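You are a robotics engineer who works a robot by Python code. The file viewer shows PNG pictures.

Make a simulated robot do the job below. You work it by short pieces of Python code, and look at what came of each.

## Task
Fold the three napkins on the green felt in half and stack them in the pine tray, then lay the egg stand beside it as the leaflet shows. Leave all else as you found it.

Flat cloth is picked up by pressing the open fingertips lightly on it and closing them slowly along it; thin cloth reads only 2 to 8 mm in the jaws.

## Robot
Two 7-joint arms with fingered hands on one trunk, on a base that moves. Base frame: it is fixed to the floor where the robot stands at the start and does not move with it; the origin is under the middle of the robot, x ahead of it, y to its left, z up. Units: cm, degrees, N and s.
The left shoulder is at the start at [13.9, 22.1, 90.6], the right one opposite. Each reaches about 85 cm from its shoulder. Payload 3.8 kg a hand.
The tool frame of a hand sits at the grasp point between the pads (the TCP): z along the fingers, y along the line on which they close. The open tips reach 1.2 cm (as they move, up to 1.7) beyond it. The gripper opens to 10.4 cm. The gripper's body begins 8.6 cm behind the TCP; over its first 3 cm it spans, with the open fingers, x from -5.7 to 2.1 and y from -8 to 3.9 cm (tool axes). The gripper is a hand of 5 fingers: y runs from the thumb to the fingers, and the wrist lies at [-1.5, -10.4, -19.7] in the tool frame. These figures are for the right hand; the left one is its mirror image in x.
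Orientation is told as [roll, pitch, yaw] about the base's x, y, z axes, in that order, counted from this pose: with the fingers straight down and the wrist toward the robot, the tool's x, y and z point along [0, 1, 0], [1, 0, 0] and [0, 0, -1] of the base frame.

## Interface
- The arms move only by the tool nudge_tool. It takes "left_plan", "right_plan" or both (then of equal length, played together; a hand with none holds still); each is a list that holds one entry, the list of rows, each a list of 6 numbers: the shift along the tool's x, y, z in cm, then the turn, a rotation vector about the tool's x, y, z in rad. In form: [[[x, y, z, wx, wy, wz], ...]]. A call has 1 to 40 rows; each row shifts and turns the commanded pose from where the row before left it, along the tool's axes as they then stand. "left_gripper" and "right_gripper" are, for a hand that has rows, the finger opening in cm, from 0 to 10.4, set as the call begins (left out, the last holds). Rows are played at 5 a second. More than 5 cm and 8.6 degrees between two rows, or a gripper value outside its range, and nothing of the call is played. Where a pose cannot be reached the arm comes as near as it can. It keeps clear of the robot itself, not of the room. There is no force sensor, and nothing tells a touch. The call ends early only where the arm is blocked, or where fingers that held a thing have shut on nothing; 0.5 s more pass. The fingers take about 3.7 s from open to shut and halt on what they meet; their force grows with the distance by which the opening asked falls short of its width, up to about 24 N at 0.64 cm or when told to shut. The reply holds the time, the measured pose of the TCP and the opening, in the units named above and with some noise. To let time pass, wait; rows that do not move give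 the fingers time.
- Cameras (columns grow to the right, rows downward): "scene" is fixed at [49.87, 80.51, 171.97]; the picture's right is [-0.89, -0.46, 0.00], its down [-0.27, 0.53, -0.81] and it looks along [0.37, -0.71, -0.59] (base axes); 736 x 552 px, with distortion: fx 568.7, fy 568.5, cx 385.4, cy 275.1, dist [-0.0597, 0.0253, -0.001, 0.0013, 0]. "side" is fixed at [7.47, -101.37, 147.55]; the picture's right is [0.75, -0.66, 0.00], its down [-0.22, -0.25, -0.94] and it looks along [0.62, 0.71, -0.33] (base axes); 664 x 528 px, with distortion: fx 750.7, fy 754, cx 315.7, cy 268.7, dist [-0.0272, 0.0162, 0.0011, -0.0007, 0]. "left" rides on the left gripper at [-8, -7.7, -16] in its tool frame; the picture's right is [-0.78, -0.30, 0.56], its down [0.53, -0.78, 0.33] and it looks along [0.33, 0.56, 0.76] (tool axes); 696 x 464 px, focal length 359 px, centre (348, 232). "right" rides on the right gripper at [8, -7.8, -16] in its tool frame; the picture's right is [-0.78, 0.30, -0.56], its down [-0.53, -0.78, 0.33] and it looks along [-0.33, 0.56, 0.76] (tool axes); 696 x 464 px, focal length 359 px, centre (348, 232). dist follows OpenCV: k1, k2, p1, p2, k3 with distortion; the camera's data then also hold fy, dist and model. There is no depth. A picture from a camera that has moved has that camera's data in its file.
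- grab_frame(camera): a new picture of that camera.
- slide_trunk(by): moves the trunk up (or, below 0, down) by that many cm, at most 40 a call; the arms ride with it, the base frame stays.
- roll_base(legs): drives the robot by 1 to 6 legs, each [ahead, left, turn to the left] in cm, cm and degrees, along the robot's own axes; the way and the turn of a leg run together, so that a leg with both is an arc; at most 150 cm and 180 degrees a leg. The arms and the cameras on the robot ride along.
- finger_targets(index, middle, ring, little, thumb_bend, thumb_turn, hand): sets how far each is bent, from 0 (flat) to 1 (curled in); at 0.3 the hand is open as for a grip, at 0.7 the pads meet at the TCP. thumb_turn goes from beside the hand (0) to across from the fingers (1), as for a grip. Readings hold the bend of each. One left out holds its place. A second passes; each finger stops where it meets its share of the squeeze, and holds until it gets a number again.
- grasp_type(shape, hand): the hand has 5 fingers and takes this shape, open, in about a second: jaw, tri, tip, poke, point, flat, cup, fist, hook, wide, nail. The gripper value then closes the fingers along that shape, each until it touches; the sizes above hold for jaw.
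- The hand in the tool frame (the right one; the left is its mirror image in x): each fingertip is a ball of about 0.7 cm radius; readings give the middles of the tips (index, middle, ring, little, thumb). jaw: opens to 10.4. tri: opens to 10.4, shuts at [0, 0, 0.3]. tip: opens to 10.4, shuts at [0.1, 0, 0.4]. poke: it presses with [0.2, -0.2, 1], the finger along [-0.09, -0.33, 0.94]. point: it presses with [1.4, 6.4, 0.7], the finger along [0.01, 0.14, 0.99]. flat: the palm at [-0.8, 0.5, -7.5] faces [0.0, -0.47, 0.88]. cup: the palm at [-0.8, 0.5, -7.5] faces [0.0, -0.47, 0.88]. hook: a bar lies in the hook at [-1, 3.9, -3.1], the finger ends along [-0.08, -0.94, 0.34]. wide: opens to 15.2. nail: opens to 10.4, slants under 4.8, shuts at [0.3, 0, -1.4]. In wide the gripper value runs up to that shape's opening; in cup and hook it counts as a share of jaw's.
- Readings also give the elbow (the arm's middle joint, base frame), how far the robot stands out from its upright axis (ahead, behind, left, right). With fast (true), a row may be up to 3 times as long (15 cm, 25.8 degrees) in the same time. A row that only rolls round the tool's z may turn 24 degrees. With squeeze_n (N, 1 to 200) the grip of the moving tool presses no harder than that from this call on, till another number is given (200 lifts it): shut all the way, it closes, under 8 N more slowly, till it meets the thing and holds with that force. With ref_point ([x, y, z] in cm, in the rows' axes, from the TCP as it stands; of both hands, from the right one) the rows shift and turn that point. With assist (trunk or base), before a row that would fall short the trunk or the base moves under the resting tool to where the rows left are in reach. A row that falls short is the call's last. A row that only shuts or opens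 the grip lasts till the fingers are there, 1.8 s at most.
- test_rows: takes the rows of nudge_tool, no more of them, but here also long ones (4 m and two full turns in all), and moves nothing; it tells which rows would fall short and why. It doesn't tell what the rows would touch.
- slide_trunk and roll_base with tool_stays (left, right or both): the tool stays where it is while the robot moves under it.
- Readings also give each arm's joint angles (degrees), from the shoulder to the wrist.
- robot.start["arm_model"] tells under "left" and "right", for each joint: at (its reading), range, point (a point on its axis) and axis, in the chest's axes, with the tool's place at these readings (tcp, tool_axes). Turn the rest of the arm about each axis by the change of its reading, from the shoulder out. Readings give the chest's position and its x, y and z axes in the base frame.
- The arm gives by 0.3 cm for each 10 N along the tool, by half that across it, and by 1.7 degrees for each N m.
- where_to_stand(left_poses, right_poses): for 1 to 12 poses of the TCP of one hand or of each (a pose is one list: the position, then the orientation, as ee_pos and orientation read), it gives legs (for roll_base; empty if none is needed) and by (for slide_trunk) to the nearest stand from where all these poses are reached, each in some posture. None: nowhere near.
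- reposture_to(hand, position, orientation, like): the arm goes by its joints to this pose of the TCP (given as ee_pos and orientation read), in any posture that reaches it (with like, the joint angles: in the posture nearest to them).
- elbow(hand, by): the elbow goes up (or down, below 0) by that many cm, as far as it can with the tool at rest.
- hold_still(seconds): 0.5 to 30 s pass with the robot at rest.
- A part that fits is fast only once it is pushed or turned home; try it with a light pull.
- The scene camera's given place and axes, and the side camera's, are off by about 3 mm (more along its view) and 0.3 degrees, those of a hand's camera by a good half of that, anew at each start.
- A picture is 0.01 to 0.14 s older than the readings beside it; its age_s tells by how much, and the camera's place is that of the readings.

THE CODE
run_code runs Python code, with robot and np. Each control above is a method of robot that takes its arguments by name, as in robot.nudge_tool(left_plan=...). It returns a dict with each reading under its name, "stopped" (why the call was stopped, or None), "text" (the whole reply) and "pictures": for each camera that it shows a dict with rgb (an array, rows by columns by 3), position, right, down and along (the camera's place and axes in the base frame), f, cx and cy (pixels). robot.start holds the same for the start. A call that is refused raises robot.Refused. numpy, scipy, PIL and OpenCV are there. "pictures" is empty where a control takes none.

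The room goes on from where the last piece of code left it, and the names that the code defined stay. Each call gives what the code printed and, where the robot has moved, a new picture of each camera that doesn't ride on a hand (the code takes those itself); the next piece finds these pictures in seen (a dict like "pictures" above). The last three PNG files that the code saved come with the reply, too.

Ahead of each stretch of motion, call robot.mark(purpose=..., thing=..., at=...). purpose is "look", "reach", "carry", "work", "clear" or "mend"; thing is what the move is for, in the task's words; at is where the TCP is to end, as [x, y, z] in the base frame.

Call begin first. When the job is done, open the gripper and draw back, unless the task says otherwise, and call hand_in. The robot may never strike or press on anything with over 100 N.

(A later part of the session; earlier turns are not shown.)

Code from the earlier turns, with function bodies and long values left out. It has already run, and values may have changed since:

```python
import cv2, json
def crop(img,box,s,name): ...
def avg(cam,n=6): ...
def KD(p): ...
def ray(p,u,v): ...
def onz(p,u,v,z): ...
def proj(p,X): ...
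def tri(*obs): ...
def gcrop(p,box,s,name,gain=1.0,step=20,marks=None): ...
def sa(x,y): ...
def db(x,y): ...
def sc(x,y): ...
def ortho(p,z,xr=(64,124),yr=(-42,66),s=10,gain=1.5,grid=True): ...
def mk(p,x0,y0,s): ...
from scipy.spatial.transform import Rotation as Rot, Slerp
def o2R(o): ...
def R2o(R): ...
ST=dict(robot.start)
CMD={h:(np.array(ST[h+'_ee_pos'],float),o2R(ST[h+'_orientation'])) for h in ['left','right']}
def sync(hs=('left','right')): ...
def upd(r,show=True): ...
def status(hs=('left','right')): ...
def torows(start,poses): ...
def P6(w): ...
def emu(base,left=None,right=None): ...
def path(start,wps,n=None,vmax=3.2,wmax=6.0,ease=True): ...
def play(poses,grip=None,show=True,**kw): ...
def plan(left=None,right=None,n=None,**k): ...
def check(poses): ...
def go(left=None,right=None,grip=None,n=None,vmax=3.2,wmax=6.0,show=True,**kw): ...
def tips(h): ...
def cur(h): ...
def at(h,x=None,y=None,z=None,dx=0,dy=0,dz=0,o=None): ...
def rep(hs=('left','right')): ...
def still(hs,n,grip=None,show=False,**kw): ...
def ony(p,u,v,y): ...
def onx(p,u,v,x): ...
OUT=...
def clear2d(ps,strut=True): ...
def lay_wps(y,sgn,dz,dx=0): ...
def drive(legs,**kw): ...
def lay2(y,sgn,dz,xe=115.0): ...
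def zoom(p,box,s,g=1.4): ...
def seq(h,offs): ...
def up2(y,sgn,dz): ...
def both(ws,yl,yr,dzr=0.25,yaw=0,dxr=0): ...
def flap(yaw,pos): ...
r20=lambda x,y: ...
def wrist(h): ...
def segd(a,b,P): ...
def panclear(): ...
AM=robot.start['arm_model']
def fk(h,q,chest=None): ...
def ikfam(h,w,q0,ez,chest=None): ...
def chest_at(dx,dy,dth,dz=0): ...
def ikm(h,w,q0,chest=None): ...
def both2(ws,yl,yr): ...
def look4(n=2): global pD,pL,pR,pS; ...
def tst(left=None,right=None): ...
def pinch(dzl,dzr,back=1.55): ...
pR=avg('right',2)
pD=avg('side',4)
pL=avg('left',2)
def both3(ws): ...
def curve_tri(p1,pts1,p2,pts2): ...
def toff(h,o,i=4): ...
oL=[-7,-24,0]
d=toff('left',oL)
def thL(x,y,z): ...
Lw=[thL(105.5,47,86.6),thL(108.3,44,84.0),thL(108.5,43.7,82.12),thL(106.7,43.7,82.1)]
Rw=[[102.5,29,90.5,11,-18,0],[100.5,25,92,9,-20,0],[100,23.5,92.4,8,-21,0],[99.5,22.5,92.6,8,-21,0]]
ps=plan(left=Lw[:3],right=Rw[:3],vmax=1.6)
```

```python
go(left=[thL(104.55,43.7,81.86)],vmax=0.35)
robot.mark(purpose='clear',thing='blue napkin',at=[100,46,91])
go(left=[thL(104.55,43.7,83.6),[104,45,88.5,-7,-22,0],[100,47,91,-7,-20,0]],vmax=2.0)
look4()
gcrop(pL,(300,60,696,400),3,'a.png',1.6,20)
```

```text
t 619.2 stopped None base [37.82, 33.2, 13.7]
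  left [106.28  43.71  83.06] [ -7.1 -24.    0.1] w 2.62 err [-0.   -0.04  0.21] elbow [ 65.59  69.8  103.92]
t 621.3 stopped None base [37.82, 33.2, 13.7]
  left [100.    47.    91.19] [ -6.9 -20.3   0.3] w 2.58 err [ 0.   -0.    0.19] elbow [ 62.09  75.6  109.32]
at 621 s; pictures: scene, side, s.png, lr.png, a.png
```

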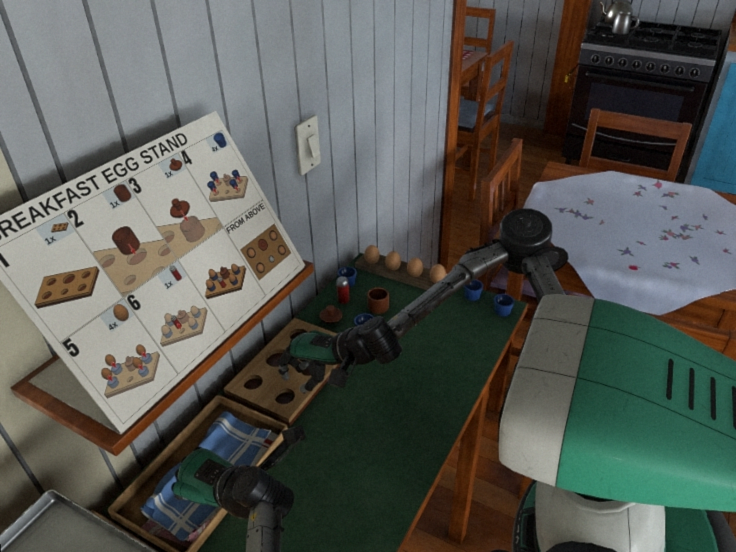

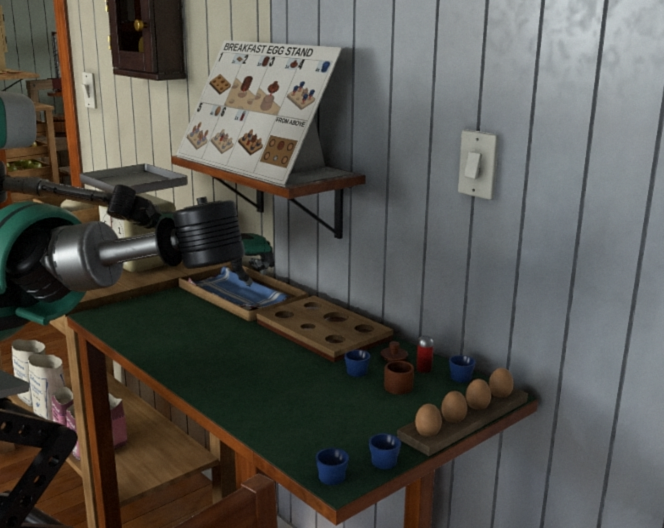

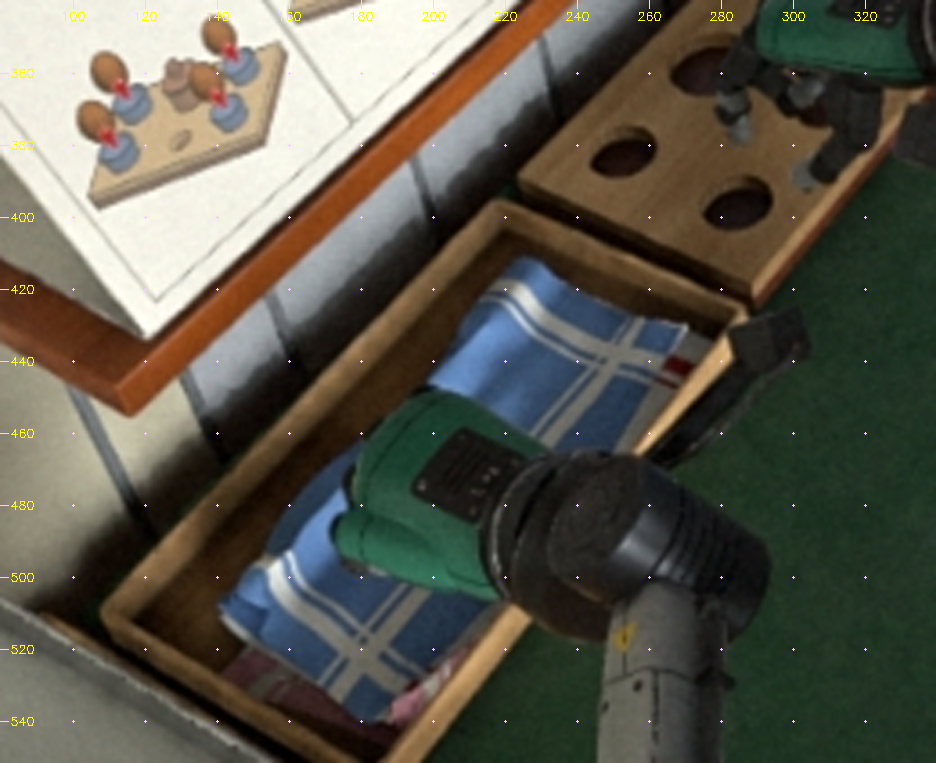

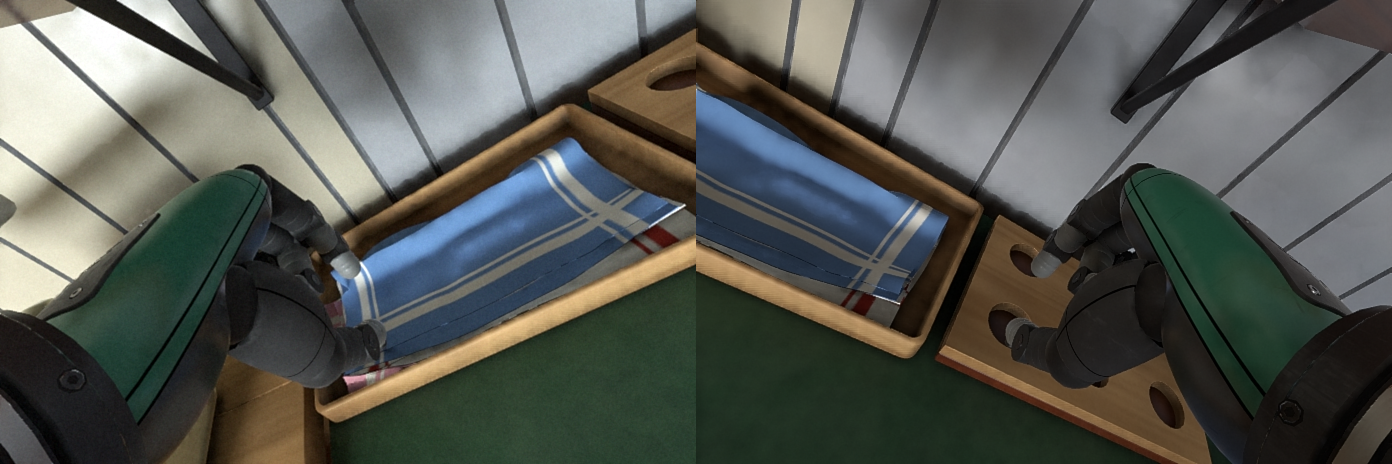

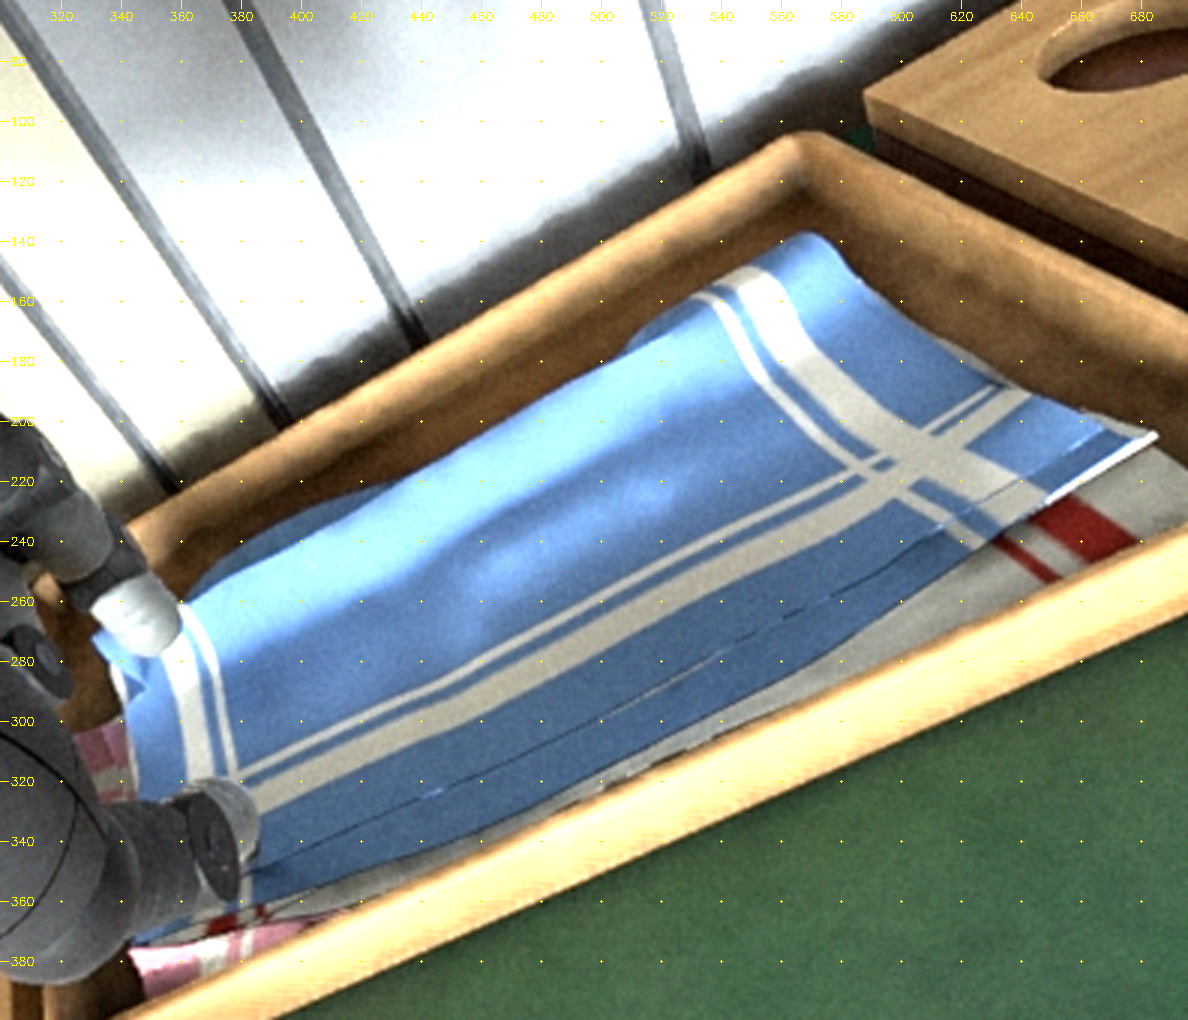

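```python
print('fold thin R',tri((pL,535,158),(pR,223,199)))
for n,p,u,v in [('short mid',pL,480,308),('long mid',pL,490,324),('short R',pL,615,234),('long R',pL,626,243),('short L',pL,384,351),('long L',pL,387,360)]:
    print(n,onz(p,u,v,82.0))
pS=avg('scene',8); pD=avg('side',8)
gcrop(pS,(0,110,320,440),4,'a.png',1.0,40)
gcrop(pD,(250,285,550,495),4.5,'b.png',1.6,20)
gcrop(pS,(215,235,525,430),4.4,'c.png',1.7,20)
print(OUT)
print({k:ST[k] for k in ('right_joint angles','left_joint angles','chest position','chest axes','trunk travel left (down, up)','stands out')})
print(AM['right'])
```

```text
fold thin R (array([112.96,  31.98,  83.28]), [0.22, 0.22])
short mid [102.65  41.84  82.  ]
long mid [101.2   41.76  82.  ]
short R [103.36  32.04  82.  ]
long R [102.41  32.03  82.  ]
short L [102.82  49.63  82.  ]
long L [102.01  49.55  82.  ]
[[  1.6   0. ]
 [  3.7   4.2]
 [  4.6   8.3]
 [  2.9   9.9]
 [  0.7  11.2]
 [ -2.4  12.8]
 [ -3.   15.1]
 [ -4.5  17.7]
 [ -5.8  20.8]
 [ -7.3  23.2]
 [-10.4  24.7]
 [-14.   24. ]]
{'right_joint angles': [-34.9, 112.3, 42.2, 127.4, 35.9, -55.8, 95.6], 'left_joint angles': [106.6, 32.7, -97.9, 101.2, 38.8, -51.8, 78.2], 'chest position': [41.33, 34.03, 108.82], 'chest axes': [[0.9474, 0.2317, -0.2206], [-0.2376, 0.9714, 0.0], [0.2143, 0.0524, 0.9754]], 'trunk travel left (down, up)': [-16.4, 29.2], 'stands out': [67.0, 39.0, 42.0, 56.0]}
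{'at': [58.72, 116.4, 19.39, 119.47, 118.97, -87.11, 34.63], 'range': [[-66.0, 170.0], [-23.0, 147.0], [-147.0, 147.0], [2.0, 144.0], [-164.0, 164.0], [-115.0, 115.0], [-172.0, 172.0]], 'point': [[3.96, -15.2, 0.01], [3.96, -22.11, 0.01], [0.63, -29.95, 2.03], [-6.45, -47.82, 9.59], [-2.97, -43.94, 19.17], [5.77, -31.25, 35.29], [10.75, -31.22, 32.96]], 'axis': [[0.0, -1.0, 0.0], [-0.5189, 0.0, -0.8548], [-0.3801, -0.8957, 0.2308], [-0.8945, 0.4195, 0.1547], [0.3919, 0.5692, 0.7228], [0.2451, -0.8218, 0.5143], [0.9054, 0.0043, -0.4246]], 'slides': [False, False, False, False, False, False, False], 'tcp': [24.22, -29.66, 22.74], 'tool_axes': [[-0.0046, 1.0, 0.0002], [0.884, 0.004, 0.4675], [0.4675, 0.0023, -0.884]]}
at 621 s; pictures: a.png, b.png, c.png
```

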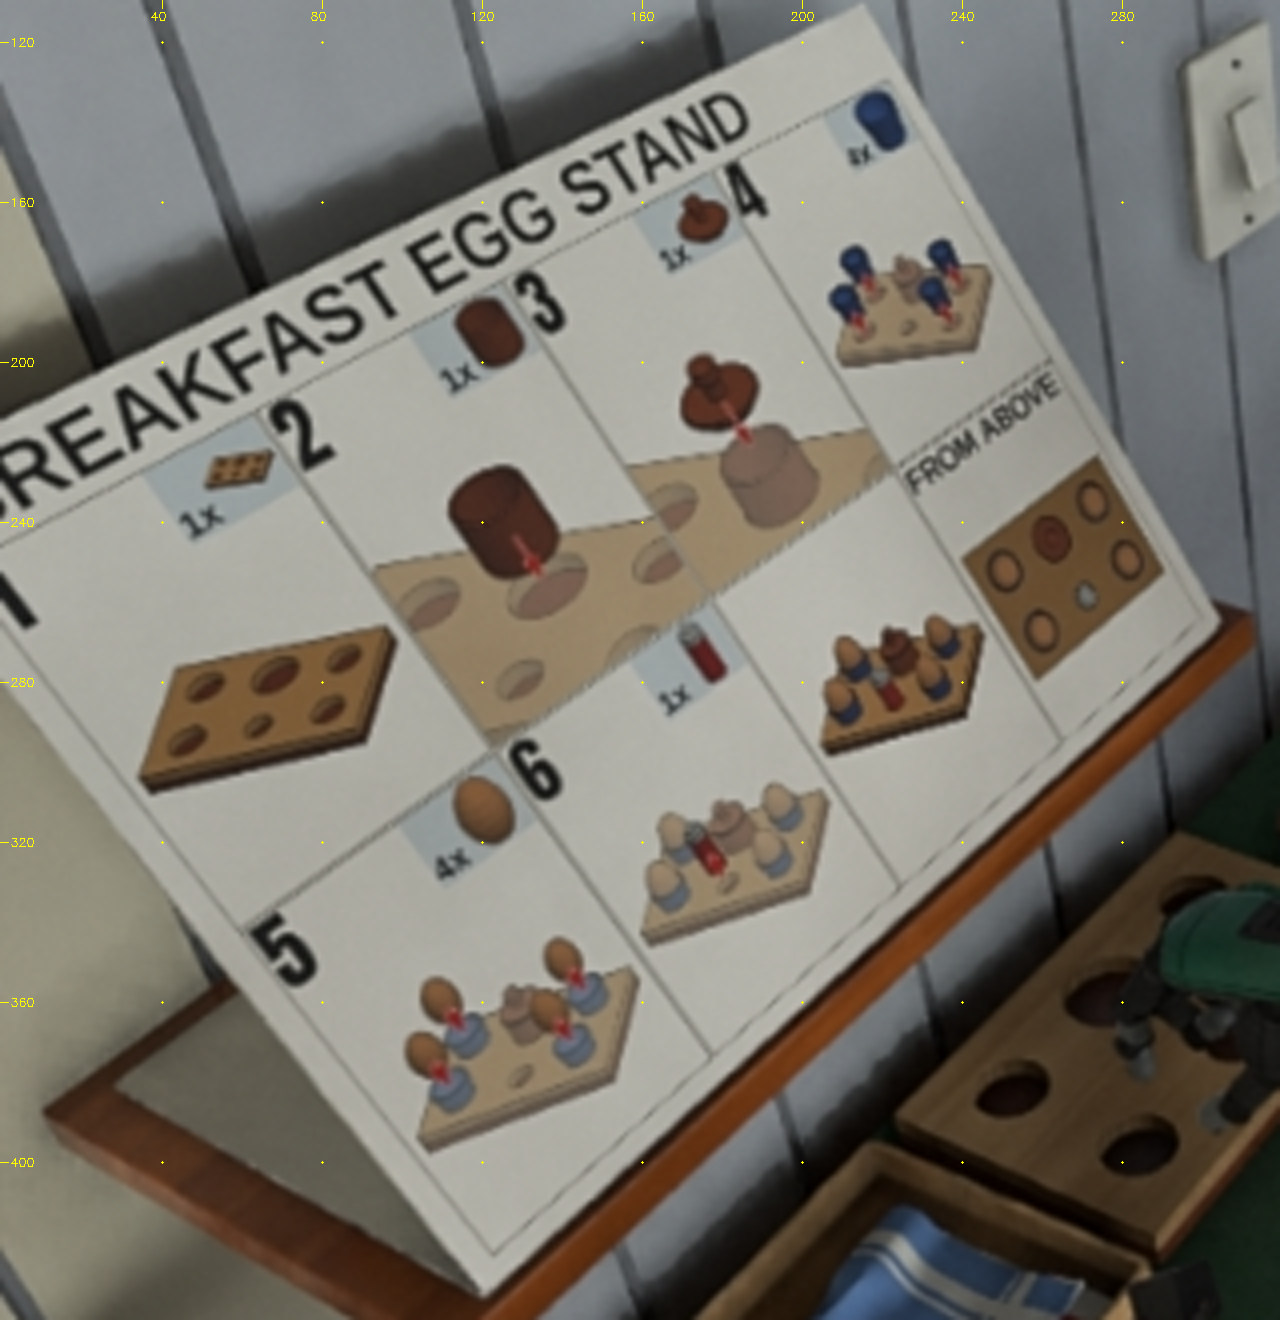

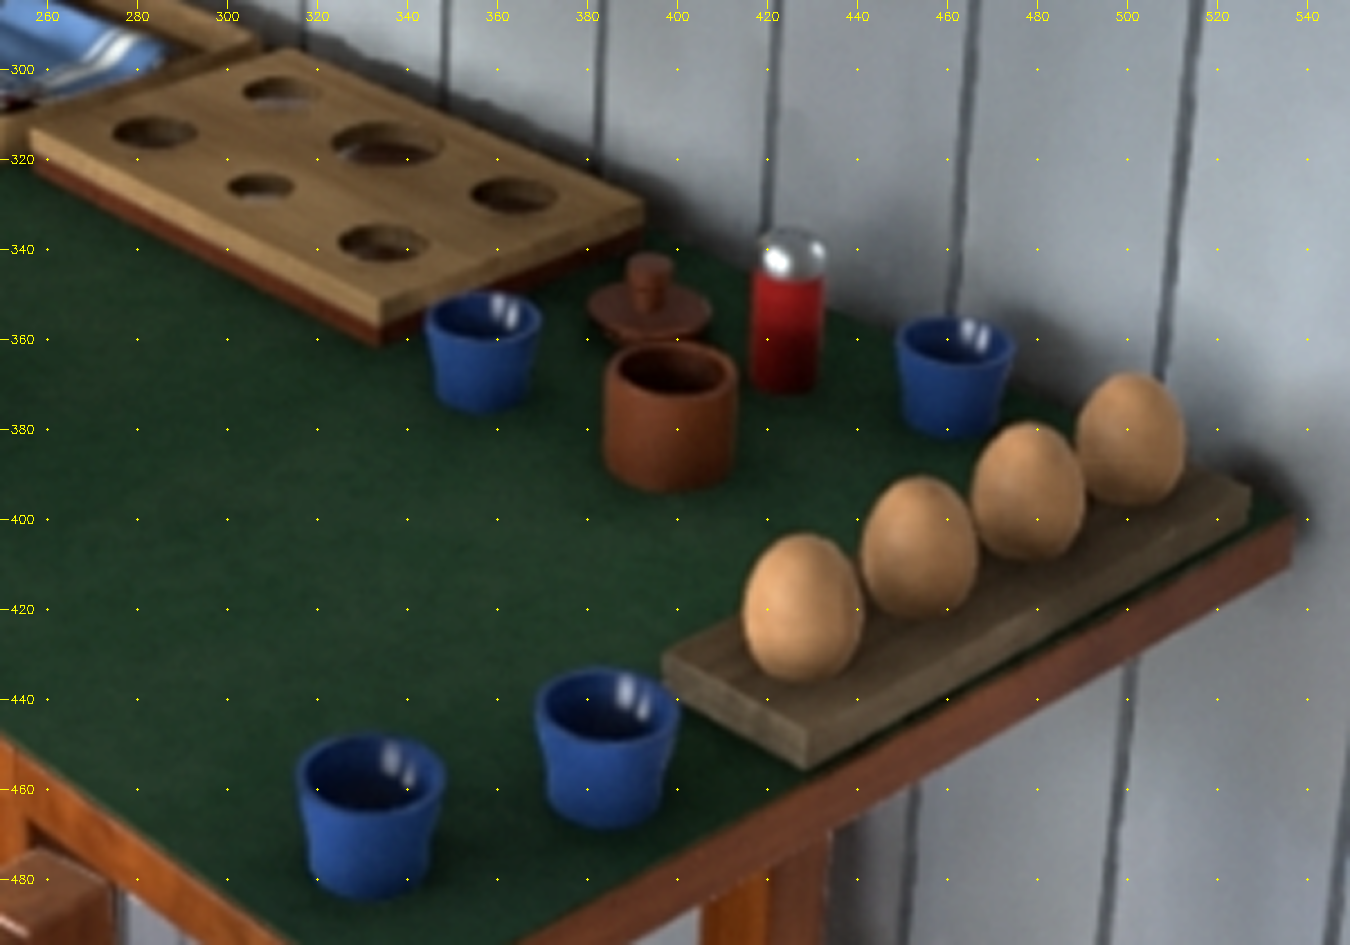

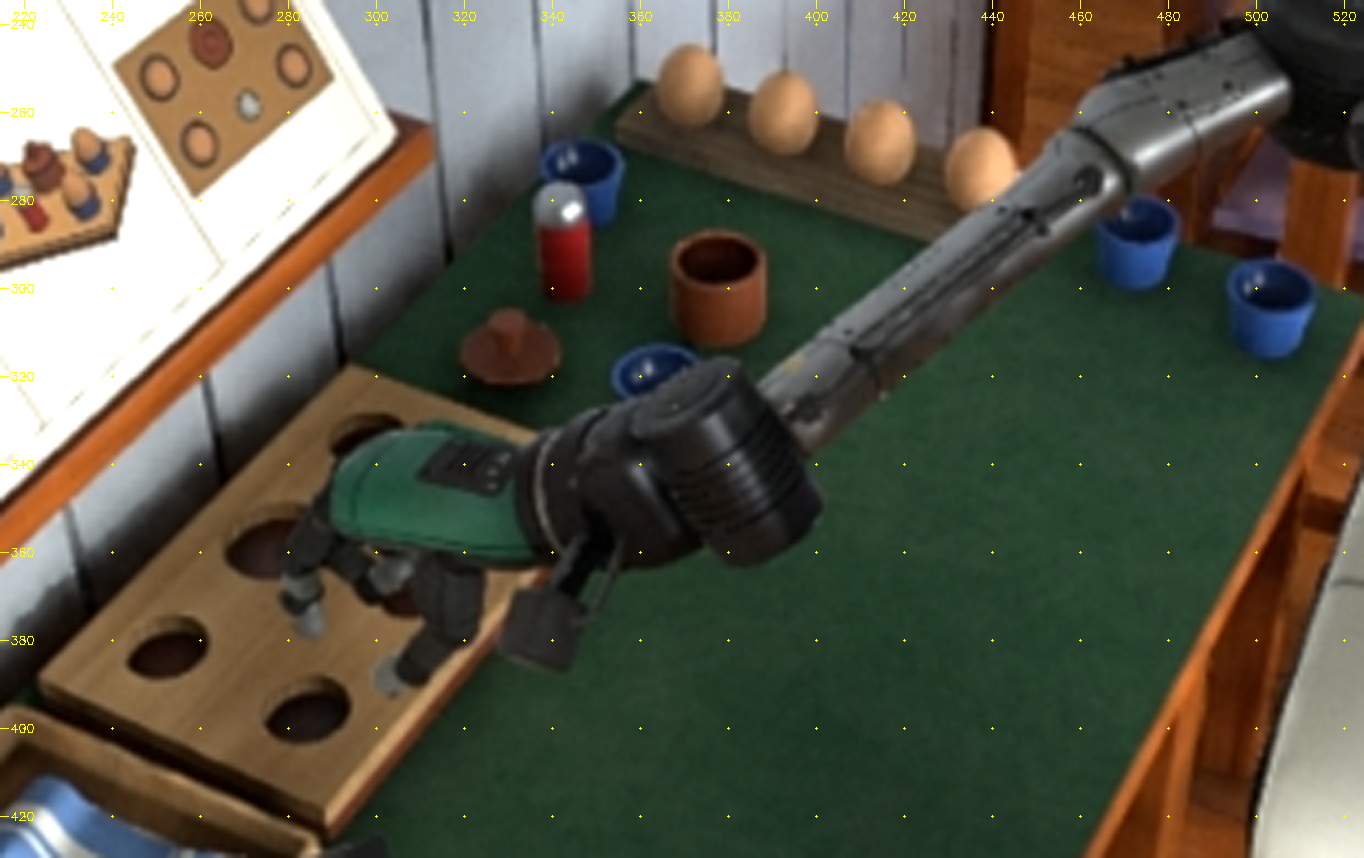

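```python
T={'pot':[102.7,-17.2,83.5,-3,-10,-5],'pothole':[112.8,11.3,85,-3,-10,15],
'lid':[111,-8.2,82.8,-8,-10,30],'lidon':[112.8,11.3,88,-8,-10,20],
'D':[114.6,-22.4,82.7,-3,-13,0],'FL':[113.1,20,85,-3,-13,5],
'C':[101.2,-7.6,83,-3,-7,0],'FR':[113.2,2.7,85,-3,-7,5],
'B':[83.3,-32.1,83,-3,-7,0],'NL':[104.7,20,85,-3,-7,10],
'A':[74.2,-29.9,83,-3,-7,0],'NR':[104.8,2.9,85,-3,-7,5],
'e4':[113,-32.6,84,-3,-14,-35],'eFL':[113.1,20,87,-3,-14,5],'e1':[93.1,-32.6,84,-3,-7,-30]}
q0=np.array(ST['right_joint angles'],float)
qlow=np.array([60,40,20,90,90,-60,30.])
b=ST['robot x, y, heading']
def evalstand(x,y,th,dz,qs=(q0,qlow),verbose=False):
    ch=chest_at(x-b[0],y-b[1],th-b[2],dz); out=[]
    for qi in qs:
        worst=99; q=qi
        for k,w in T.items():
            qq,err,m,E=ikm('right',w,q,ch)
            if err>0.05: m=-err
            else: q=qq
            if verbose: print(k,np.round(qq),round(m,1),np.round(E))
            worst=min(worst,m)
        out.append(round(worst,1))
    return out
for x in (36,40):
  for y in (8,14):
    for th in (-10,0,10):
        print(x,y,th,evalstand(x,y,th,0))
```

```text
36 8 -10 [np.float64(-19.3), np.float64(-4.1)]
36 8 0 [np.float64(-14.3), np.float64(-1.3)]
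36 8 10 [np.float64(-9.0), np.float64(-0.7)]
36 14 -10 [np.float64(-15.6), np.float64(-2.3)]
36 14 0 [np.float64(-10.7), np.float64(7.4)]
36 14 10 [np.float64(-5.7), np.float64(7.2)]
40 8 -10 [np.float64(-18.4), np.float64(-2.0)]
40 8 0 [np.float64(-13.3), np.float64(-1.4)]
40 8 10 [np.float64(-8.0), np.float64(-2.0)]
40 14 -10 [np.float64(-14.5), np.float64(0.6)]
40 14 0 [np.float64(-9.7), np.float64(4.2)]
40 14 10 [np.float64(-4.6), np.float64(3.6)]
at 621 s; pictures: none, as the robot has not moved
```

```python
evalstand(36,14,3,0,verbose=True)
print()
for x in (33,35,37):
  for y in (14,17,20):
    for th in (0,5,13.7):
        print(x,y,th,[float(v) for v in evalstand(x,y,th,0)],[float(v) for v in evalstand(x,y,th,4)])
```

```text
pot [-46. 124.  38.  97.  52. -37.  73.] 19.6 [ 62. -30. 115.]
pothole [-66. 147.  66.  82.  58. -36.  59.] -4.5 [ 71. -20. 112.]
lid [-61. 142.  46.  68. 115. -18.  -9.] 5.2 [ 69. -23. 113.]
lidon [-66. 147.  70.  81.  59. -39.  50.] -4.1 [ 71. -20. 112.]
D [-62. 143.  36.  54. 109. -16.  21.] 4.1 [ 69. -23. 112.]
FL [-66. 147.  68.  90.  44. -43.  80.] -9.2 [ 71. -20. 112.]
C [-50. 132.  44. 100.  54. -42.  76.] 14.9 [ 65. -27. 116.]
FR [-66. 147.  64.  74.  65. -41.  57.] -2.7 [ 71. -20. 112.]
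B [-58.  66.  64. 119.  65. -45.  16.] 8.0 [ 38. -36. 104.]
NL [-66. 147.  70.  97.  51. -49.  75.] -6.8 [ 71. -20. 112.]
A [-58.  45.  66. 136.  64. -49.   8.] 8.0 [ 29. -31. 101.]
NR [-61. 145.  60.  89.  59. -48.  69.] 2.0 [ 70. -21. 114.]
e4 [-62. 143.  36.  50.  76. -36.  73.] 3.5 [ 70. -23. 112.]
eFL [-66. 147.  70.  90.  44. -44.  79.] -8.9 [ 71. -20. 112.]
e1 [-44.  94.  47. 106.  47. -59.  68.] 21.5 [ 51. -36. 109.]
pot [ 45.  45. -21.  97.  29. -70.  28.] 45.1 [ 59. -27.  91.]
pothole [ 73.   6. -38.  57.  21. -62.  17.] 29.5 [71. -8. 96.]
lid [ 62.  29. -26.  68.  47. -60. -19.] 52.2 [ 67. -20.  93.]
lidon [ 76.   6. -37.  58.  21. -65.  11.] 29.0 [72. -8. 97.]
D [ 66.  32. -21.  54.  34. -52.  -0.] 51.8 [ 67. -21.  95.]
FL [ 79.  -9. -41.  41.   4. -60.  36.] 14.0 [71.  0. 98.]
C [ 45.  31. -21. 100.  20. -80.  25.] 35.3 [ 61. -21.  88.]
FR [ 71.  10. -30.  60.  16. -68.  18.] 33.2 [ 71. -10.  95.]
B [ 15.  19.  43. 119.  35. -92. -23.] 23.3 [ 48. -19.  81.]
NL [ 58. -15. -21.  71. -12. -77.  17.] 7.9 [66.  2. 90.]
A [  15.    1.   57.  136.   33. -104.  -37.] 8.1 [ 47. -11.  79.]
NR [ 49. -15.   3.  89. -16. -80.  -6.] 8.0 [63.  1. 87.]
e4 [ 68.  14.  16.  50. -24. -58.  18.] 36.8 [ 70. -14.  94.]
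eFL [ 75. -15. -22.  44. -12. -61.  28.] 7.7 [70.  2. 97.]
e1 [ 35.  13.  27. 106.  -4. -88.   1.] 27.4 [ 58. -15.  83.]

33 14 0 [-11.5, -1.3] [-12.1, -1.7]
33 14 5 [-9.1, 7.6] [-9.6, -0.2]
33 14 13.7 [-4.7, 8.0] [-10.1, 7.9]
33 17 0 [-9.9, -0.9] [-10.5, -1.4]
33 17 5 [-7.5, 7.9] [-9.7, -0.2]
33 17 13.7 [-3.3, 7.9] [-9.4, 8.0]
33 20 0 [-8.5, -1.6] [-9.2, -2.1]
33 20 5 [-9.5, -0.5] [-6.7, -0.9]
33 20 13.7 [-9.1, 7.9] [-2.8, 8.5]
35 14 0 [-11.0, 5.4] [-11.6, -0.4]
35 14 5 [-8.5, 7.8] [-9.1, 7.8]
35 14 13.7 [-4.1, 8.0] [-4.8, 7.9]
35 17 0 [-9.3, 7.7] [-9.9, 7.7]
35 17 5 [-6.9, 7.9] [-9.8, 7.9]
35 17 13.7 [-2.7, 7.9] [-3.4, 8.0]
35 20 0 [-7.8, -0.2] [-8.4, -0.7]
35 20 5 [-5.4, 8.0] [-9.1, 8.0]
35 20 13.7 [-1.4, 7.9] [-8.8, 8.0]
37 14 0 [-10.5, 7.6] [-11.1, 7.6]
37 14 5 [-7.9, 6.6] [-8.6, 7.8]
37 14 13.7 [-3.5, 6.4] [-4.2, 7.9]
37 17 0 [-8.8, 7.8] [-9.4, 7.8]
37 17 5 [-6.3, 7.9] [-7.0, 7.9]
37 17 13.7 [-2.0, 7.9] [-2.8, 8.0]
37 20 0 [-7.2, 7.9] [-9.3, 7.9]
37 20 5 [-4.8, 8.0] [-9.2, 7.9]
37 20 13.7 [-0.7, 7.9] [-1.4, 8.0]
at 621 s; pictures: none, as the robot has not moved
```

```python
for x in (36,39):
  for y in (18,22,26):
    for th in (14,20,26):
        print(x,y,th,[float(v) for v in evalstand(x,y,th,0)])
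evalstand(38,22,20,0,qs=(q0,),verbose=True)
```

```text
36 18 14 [-1.7, 7.9]
36 18 20 [2.1, 7.9]
36 18 26 [7.8, 7.9]
36 22 14 [-0.1, 7.9]
36 22 20 [7.6, 7.9]
36 22 26 [7.8, 7.9]
36 26 14 [-7.4, 7.9]
36 26 20 [7.6, 7.9]
36 26 26 [7.9, 7.9]
39 18 14 [-0.8, 7.9]
39 18 20 [5.3, 7.9]
39 18 26 [7.8, 7.9]
39 22 14 [1.9, 7.9]
39 22 20 [7.8, 7.9]
39 22 26 [7.8, 7.9]
39 26 14 [7.3, 7.9]
39 26 20 [7.8, 7.9]
39 26 26 [7.9, 7.9]
pot [-48.  71.  57. 106.  52. -48.  35.] 18.4 [ 57. -25. 103.]
pothole [-58. 119.  56.  92.  58. -39.  56.] 7.9 [ 76. -14. 112.]
lid [-58.  95.  57.  85.  96. -29. -15.] 8.0 [ 67. -22. 108.]
lidon [-58. 118.  61.  93.  59. -44.  46.] 8.0 [ 76. -14. 112.]
D [-58.  97.  52.  67.  90. -24.   8.] 8.0 [ 68. -21. 108.]
FL [-58. 136.  53.  89.  50. -50.  83.] 7.9 [ 80.  -6. 114.]
C [-58.  79.  62. 115.  49. -51.  48.] 8.0 [ 60. -24. 106.]
FR [-58. 112.  58.  90.  61. -45.  52.] 8.0 [ 74. -16. 111.]
B [-58.  35.  77. 109.  85. -51. -19.] 8.0 [ 40. -21. 100.]
NL [-58. 126.  59. 106.  51. -58.  78.] 7.8 [ 78. -11. 113.]
A [-58.  16.  81. 121.  88. -55. -28.] 8.3 [ 32. -15.  98.]
NR [-58.  97.  62. 112.  50. -54.  58.] 7.9 [ 68. -21. 109.]
e4 [-58.  98.  53.  63.  55. -40.  60.] 8.0 [ 69. -21. 108.]
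eFL [-58. 135.  56.  90.  49. -52.  81.] 8.0 [ 79.  -7. 114.]
e1 [-58.  55.  72. 105.  50. -56.  40.] 7.9 [ 49. -25. 102.]
at 621 s; pictures: none, as the robot has not moved
```

```python
def toCur(w,stand):
    b=ST['robot x, y, heading']; d=b[2]-stand[2]
    Rz=Rot.from_euler('z',d,degrees=True).as_matrix()
    p=Rz@(np.array(w[:3])-np.array([stand[0],stand[1],0]))+np.array([b[0],b[1],0])
    return list(p)+[w[3],w[4],w[5]+d]
def emu2(stand,ws):
    t=robot.test_rows(right_plan=[torows(CMD['right'],[P6(toCur(w,stand)) for w in ws])])['text']
    print(stand,[l for l in t.split('\n') if 'fingertips' not in l])
keys=list(T)
def up(w,d=5): return w[:2]+[w[2]+d]+w[3:]
seq1=[]
for k in keys[:8]: seq1+=[up(T[k],4),T[k]]
seq2=[]
for k in keys[7:]: seq2+=[up(T[k],4),T[k]]
for st in [(37.5,22,23),(38.5,22,20),(38,20,26)]:
    emu2(st,seq1); emu2(st,seq2)
```

```text
(37.5, 22, 23) ['every row is in reach']
Traceback (most recent call last):
  File "code218", line 16, in <module>
    emu2(st,seq1); emu2(st,seq2)
                   ~~~~^^^^^^^^^
  File "code218", line 7, in emu2
    t=robot.test_rows(right_plan=[torows(CMD['right'],[P6(toCur(w,stand)) for w in ws])])['text']
      ~~~~~~~~~~~~~~~^^^^^^^^^^^^^^^^^^^^^^^^^^^^^^^^^^^^^^^^^^^^^^^^^^^^^^^^^^^^^^^^^^^^
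Refused: row 15 goes too far
at 621 s; pictures: scene, side
```

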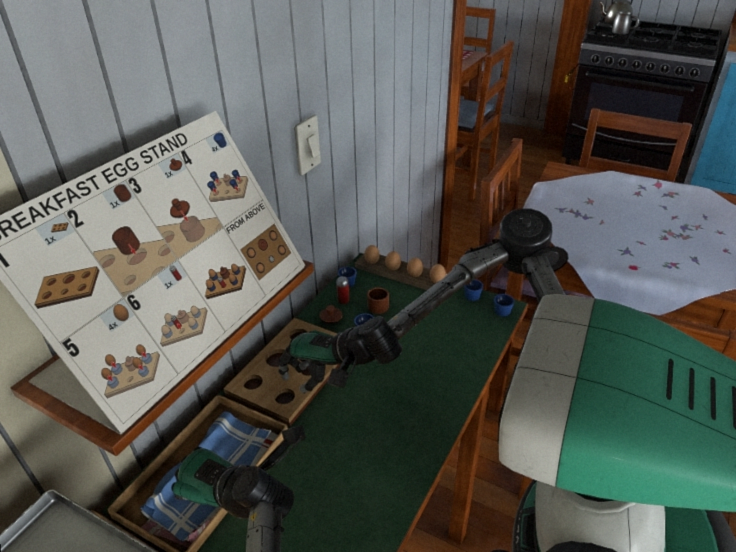

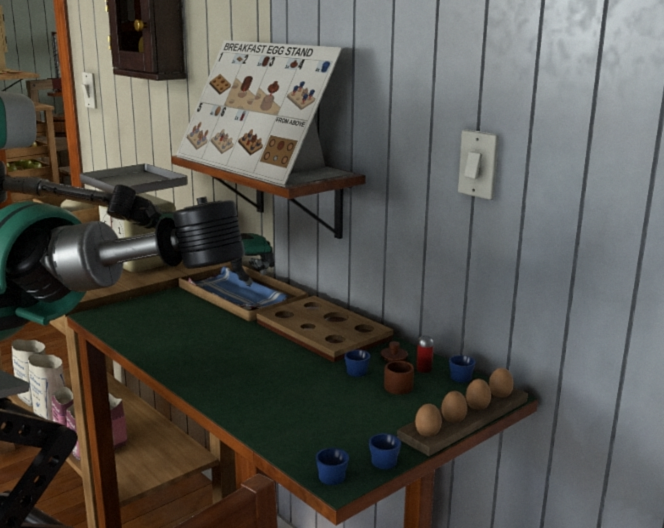

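```python
def sq(ks): 
    s=[]
    for k in ks: s+=[up(T[k],3),T[k]]
    return s
for st in [(37.5,22,23),(38.5,22,20),(37,19,26)]:
    emu2(st,sq(keys[:8])); emu2(st,sq(['FR','B','NL','A','NR'])); emu2(st,sq(['NR','e4','eFL','e1','NR']))
```

```text
(37.5, 22, 23) ['every row is in reach']
(37.5, 22, 23) ['every row is in reach']
(37.5, 22, 23) ['every row is in reach']
(38.5, 22, 20) ['every row is in reach']
(38.5, 22, 20) ['every row is in reach']
(38.5, 22, 20) ['every row is in reach']
(37, 19, 26) ['every row is in reach']
(37, 19, 26) ['right hand would fall short: row 7 (row 7: joint 4 at its end (1 is at the shoulder); short by 28.1 cm and 5.0 degrees; another posture of the arm reaches the last pose; with assist the robot looks for a place from which the rows are in reach)']
(37, 19, 26) ['every row is in reach']
at 621 s; pictures: scene, side
```

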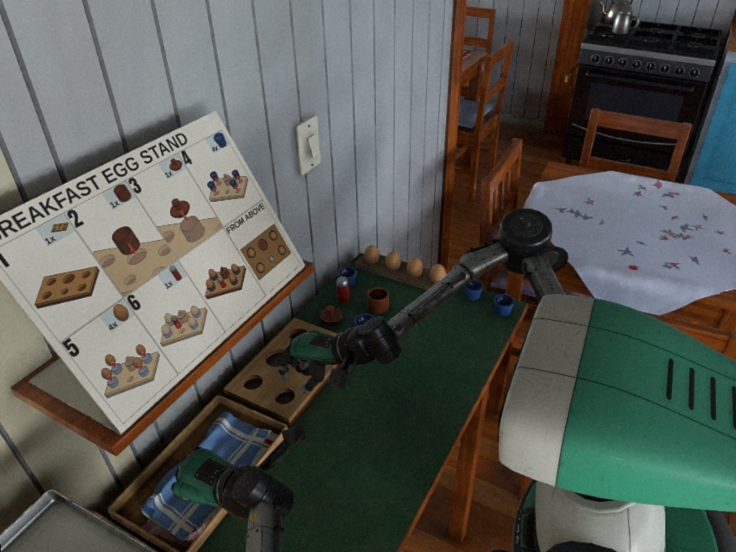

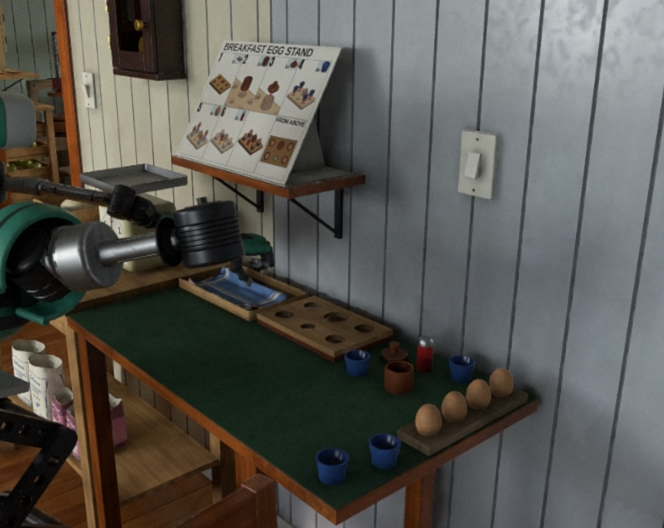

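```python
robot.mark(purpose='reach',thing='pot of the egg stand',at=[102.7,-17.2,83.6])
drive([[-3.0,-10.3,7.3]])
r=upd(robot.grasp_type(shape='tri',hand='right'),False)
print(ST['right_fingertips'],ST['right_bend'],ST['right_width'],ST['stands out'])
sync(); status()
```

```text
t 623.0 stopped None base [38.51, 22.1, 21.0]
  left [98.08 43.75 91.19] [ -6.8 -20.2   7.5] w 2.58 err [0. 0. 0.] elbow [ 56.81  67.41 109.31]
  right [100.61  19.55  92.6 ] [  8.  -20.8   7.2] w 2.77 err [0. 0. 0.] elbow [ 72.69 -16.31 115.11]
[[0.8, 5.89, 0.4], [-0.93, 5.53, 0.4], [-2.51, -0.8, -5.67], [-3.61, -0.79, -6.17], [-0.04, -5.94, 0.2]] [0.3, 0.33, 0.95, 0.96, 0.33, 0.98] 9.73 [67.0, 37.0, 42.0, 56.0]
t 623.9 stopped None base [38.51, 22.14, 21.0]
  left [98.08 43.87 91.16] [ -6.8 -20.2   7.5] w 2.58 err [0. 0. 0.] elbow [ 56.81  67.41 109.31]
  right [100.6   19.67  92.59] [  7.9 -20.8   7.2] w 9.73 err [0. 0. 0.] elbow [ 72.71 -16.19 115.1 ]
at 624 s; pictures: scene, side
```

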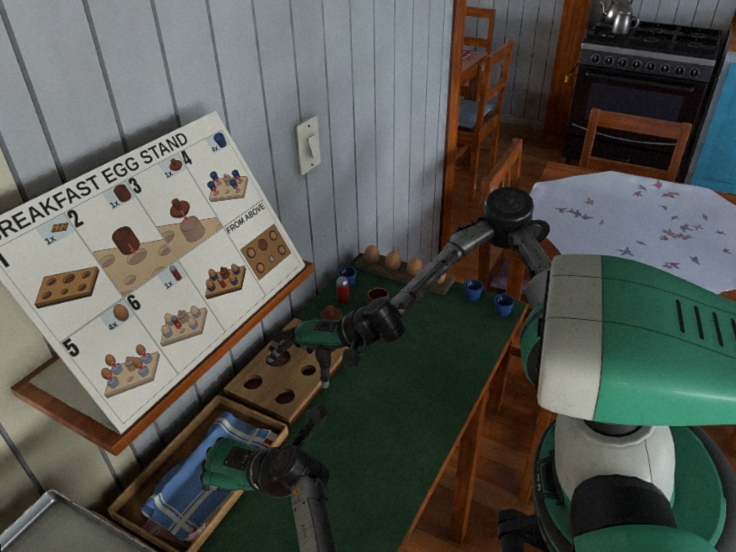

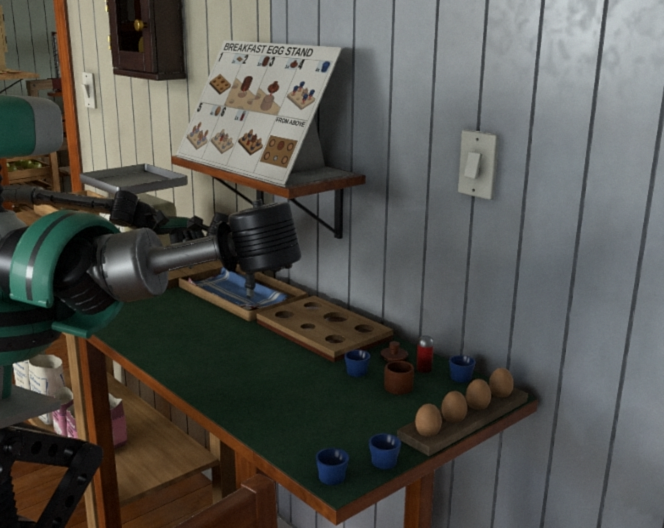

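```python
pR0=avg('right',3)
go(left=[[86,50,94,-5,-24,12]],right=[[99,8,92.3,2,-16,3],[99.5,-4,91.5,-1,-12,0]],grip={'right':7.0})
avg('right',1); pR1=avg('right',4); pS=avg('scene',4); pD=avg('side',4)
print(ST['right_fingertips'],ST['right_joint angles'])
gcrop(pR1,(0,0,696,464),2,'a.png',1.3,40)
```

```text
t 627.0 stopped None base [38.51, 22.14, 21.0]
  left [85.97 50.03 93.96] [ -5.2 -23.9  12. ] w 2.58 err [-0.03  0.03 -0.04] elbow [ 45.81  73.71 109.6 ]
  right [99.51 -3.98 91.52] [ -0.8 -12.2   0. ] w 6.99 err [0.01 0.02 0.02] elbow [ 59.   -23.11  99.51]
[[0.83, 4.18, 0.42], [-0.9, 4.13, 0.4], [-2.48, -0.68, -5.54], [-3.8, -0.8, -6.04], [0.01, -4.22, 0.27]] [-26.1, 67.2, 49.8, 126.3, 48.6, -69.0, 40.8]
at 627 s; pictures: scene, side, a.png
```

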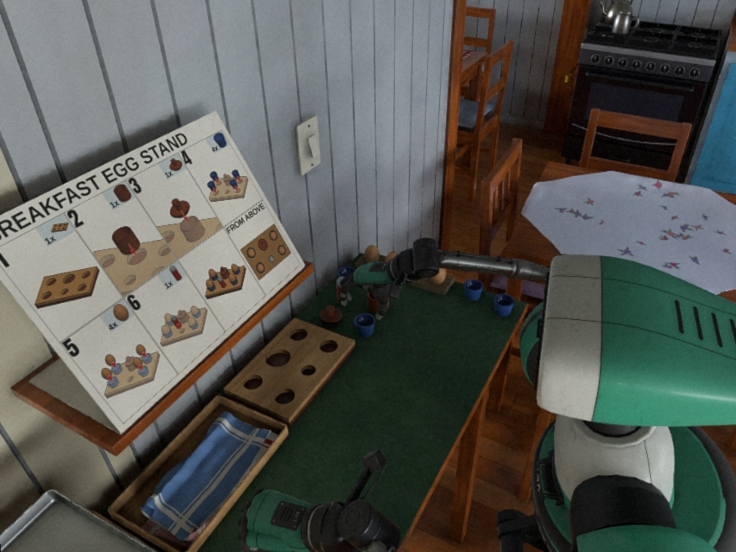

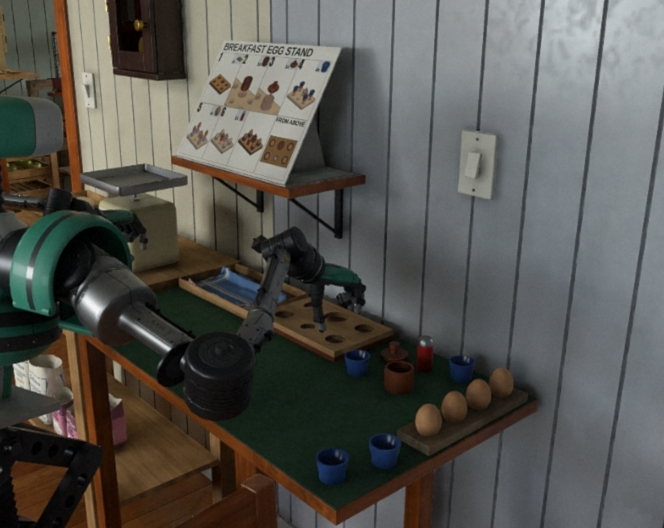

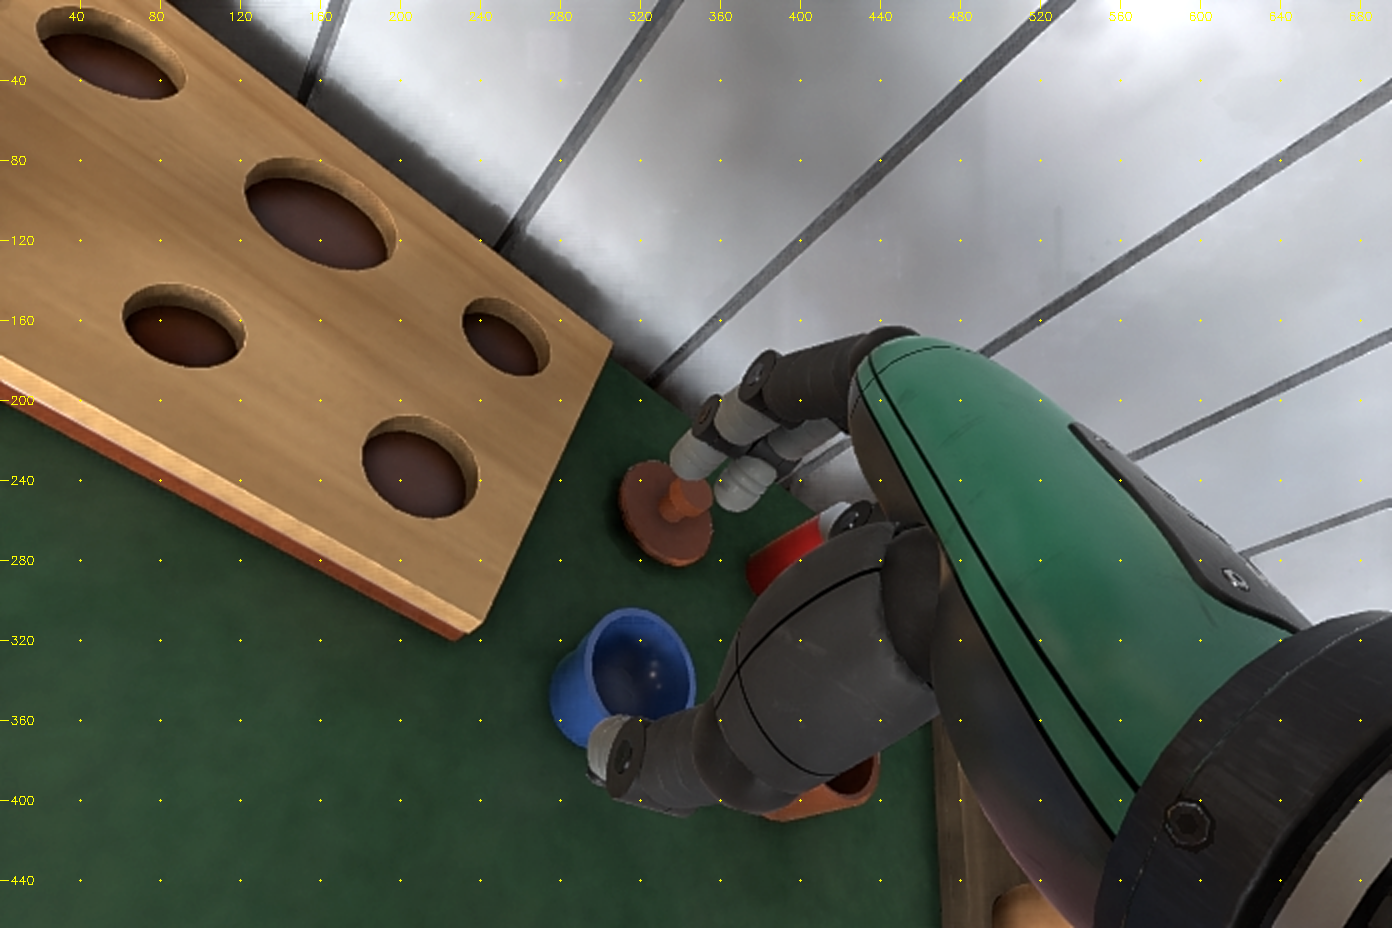

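```python
from scipy.ndimage import map_coordinates, gaussian_filter
from scipy.optimize import minimize
from PIL import Image, ImageDraw
def circ(c,r,n=72,a0=0,a1=360,ax=None):
    a=np.radians(np.linspace(a0,a1,n,endpoint=(a1-a0<360)))
    P=np.c_[r*np.cos(a),r*np.sin(a),0*a]
    if ax is not None:
        ax=np.array(ax,float)/np.linalg.norm(ax); v=np.cross([0,0,1],ax); s=np.linalg.norm(v)
        if s>1e-9: P=Rot.from_rotvec(v/s*np.arcsin(s)).apply(P)
    return P+np.array(c,float)
def _img(p,sg=0.7):
    key=('_g',sg)
    if key not in p: p[key]=gaussian_filter(np.sqrt(p['rgb'].astype(float)),(sg,sg,0))
    return p[key]
def samp(p,uv,sg=0.7):
    I=_img(p,sg); return np.stack([map_coordinates(I[...,k],[uv[:,1],uv[:,0]],order=1,mode='nearest') for k in range(3)],1)
def escore(p,c,r,a0=0,a1=360,sg=0.7,d=0.9,ax=None):
    uv=proj(p,circ(c,r,90,a0,a1,ax)); t=np.gradient(uv,axis=0); nrm=np.c_[t[:,1],-t[:,0]]; nrm/=np.linalg.norm(nrm,axis=1)[:,None]
    g=np.linalg.norm(samp(p,uv+d*nrm,sg)-samp(p,uv-d*nrm,sg),axis=1)
    H,W=p['rgb'].shape[:2]; ok=(uv[:,0]>1)&(uv[:,0]<W-2)&(uv[:,1]>1)&(uv[:,1]<H-2)
    return np.sum(np.sqrt(g+0.02)*ok)/len(g)
def fitc(views,c,r,free='xyr',rng=0.6):
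    """views: list of (p,a0,a1)"""
    x0=dict(x=c[0],y=c[1],z=c[2],r=r)
    def un(v):
        d=dict(x0); d.update(zip(free,v)); return [d['x'],d['y'],d['z']],d['r']
    def f(v,sg): 
        cc,rr=un(v); return -sum(escore(p,cc,rr,a0,a1,sg) for p,a0,a1 in views)
    best=None
    for dx in np.arange(-rng,rng+.01,0.1):
        for dy in np.arange(-rng,rng+.01,0.1):
            v=[x0[k]+(dx if k=='x' else dy if k=='y' else 0) for k in free]; s=f(v,1.0)
            if best is None or s<best[0]: best=(s,v)
    v=np.array(best[1])
    for sg in (1.0,0.7):
        v=minimize(f,v,args=(sg,),method='Nelder-Mead',options=dict(xatol=1e-3,fatol=1e-5,initial_simplex=np.vstack([v]+[v+0.08*e for e in np.eye(len(v))]))).x
    cc,rr=un(v); return np.round(cc,2),round(float(rr),2),round(float(-f(v,0.7)),2)
def show(p,box,s,name,circles=(),pts=(),gain=1.4):
    x0,y0,x1,y1=box
    im=np.clip(p['rgb'][y0:y1,x0:x1].astype(float)*gain,0,255).astype(np.uint8)
    im=cv2.resize(im,None,fx=s,fy=s,interpolation=cv2.INTER_CUBIC); I=Image.fromarray(im); D=ImageDraw.Draw(I)
    cols=['yellow','cyan','magenta','lime','red','white']
    for i,cr in enumerate(circles):
        uv=(proj(p,circ(cr[0],cr[1],48,ax=cr[2] if len(cr)>2 else None))-[x0,y0]+0.5)*s-0.5
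        for u,v in uv: D.ellipse([u-1,v-1,u+1,v+1],fill=cols[i%6])
    for X in pts:
        u,v=(proj(p,X)[0]-[x0,y0]+0.5)*s-0.5; D.line([u-4,v,u+4,v],fill='red'); D.line([u,v-4,u,v+4],fill='red')
    for u in range((x0//20+1)*20,x1,20): D.text(((u-x0)*s-8,2),str(u),fill='yellow')
    for v in range((y0//20+1)*20,y1,20): D.text((2,(v-y0)*s-5),str(v),fill='yellow')
    if name: I.save(name)
    return I
H0={'NR':((104.76,2.9),2.1),'FR':((113.16,2.7),2.1),'FL':((113.1,20),2.1),'NL':((104.7,20),2.1),'P':((112.8,11.3),2.8),'S':((104.7,11.36),1.6)}
res={}
for k,(c,r) in H0.items():
    a=fitc([(pS,0,360),(pD,0,360)],[*c,82.55],r,'xyr')
    b_=fitc([(pR1,0,360)],[*c,82.55],r,'xyr',1.0) if k!='NL' else None
    c_=fitc([(pR0,0,360)],[*c,82.55],r,'xyr',1.0) if k in('NL','FL') else None
    res[k]=b_ or c_; print(k,a,b_,c_)
show(pR1,(0,0,400,400),3,'a.png',[(v[0],v[1]) for v in res.values()])
show(pR0,(150,100,550,464),3,'b.png',[(v[0],v[1]) for v in res.values()])
```

```text
NR (array([104.68,   2.79,  82.55]), 1.91, 3.4) (array([105.5 ,   2.78,  82.55]), 2.14, 2.1) None
FR (array([113.01,   2.69,  82.55]), 1.92, 3.36) (array([114.11,   2.67,  82.55]), 2.15, 2.05) None
FL (array([113.12,  19.96,  82.55]), 1.72, 3.46) (array([114.2 ,  19.81,  82.55]), 1.92, 1.59) (array([113.99,  20.01,  82.55]), 2.15, 1.82)
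NL (array([104.78,  19.9 ,  82.55]), 1.85, 3.46) None (array([105.46,  20.08,  82.55]), 2.13, 1.95)
P (array([112.77,  11.18,  82.55]), 2.59, 2.93) (array([113.84,  11.33,  82.55]), 2.85, 1.69) None
S (array([104.6 ,  11.32,  82.55]), 1.33, 3.88) (array([105.47,  11.41,  82.55]), 1.65, 2.24) None
at 627 s; pictures: a.png, b.png
```

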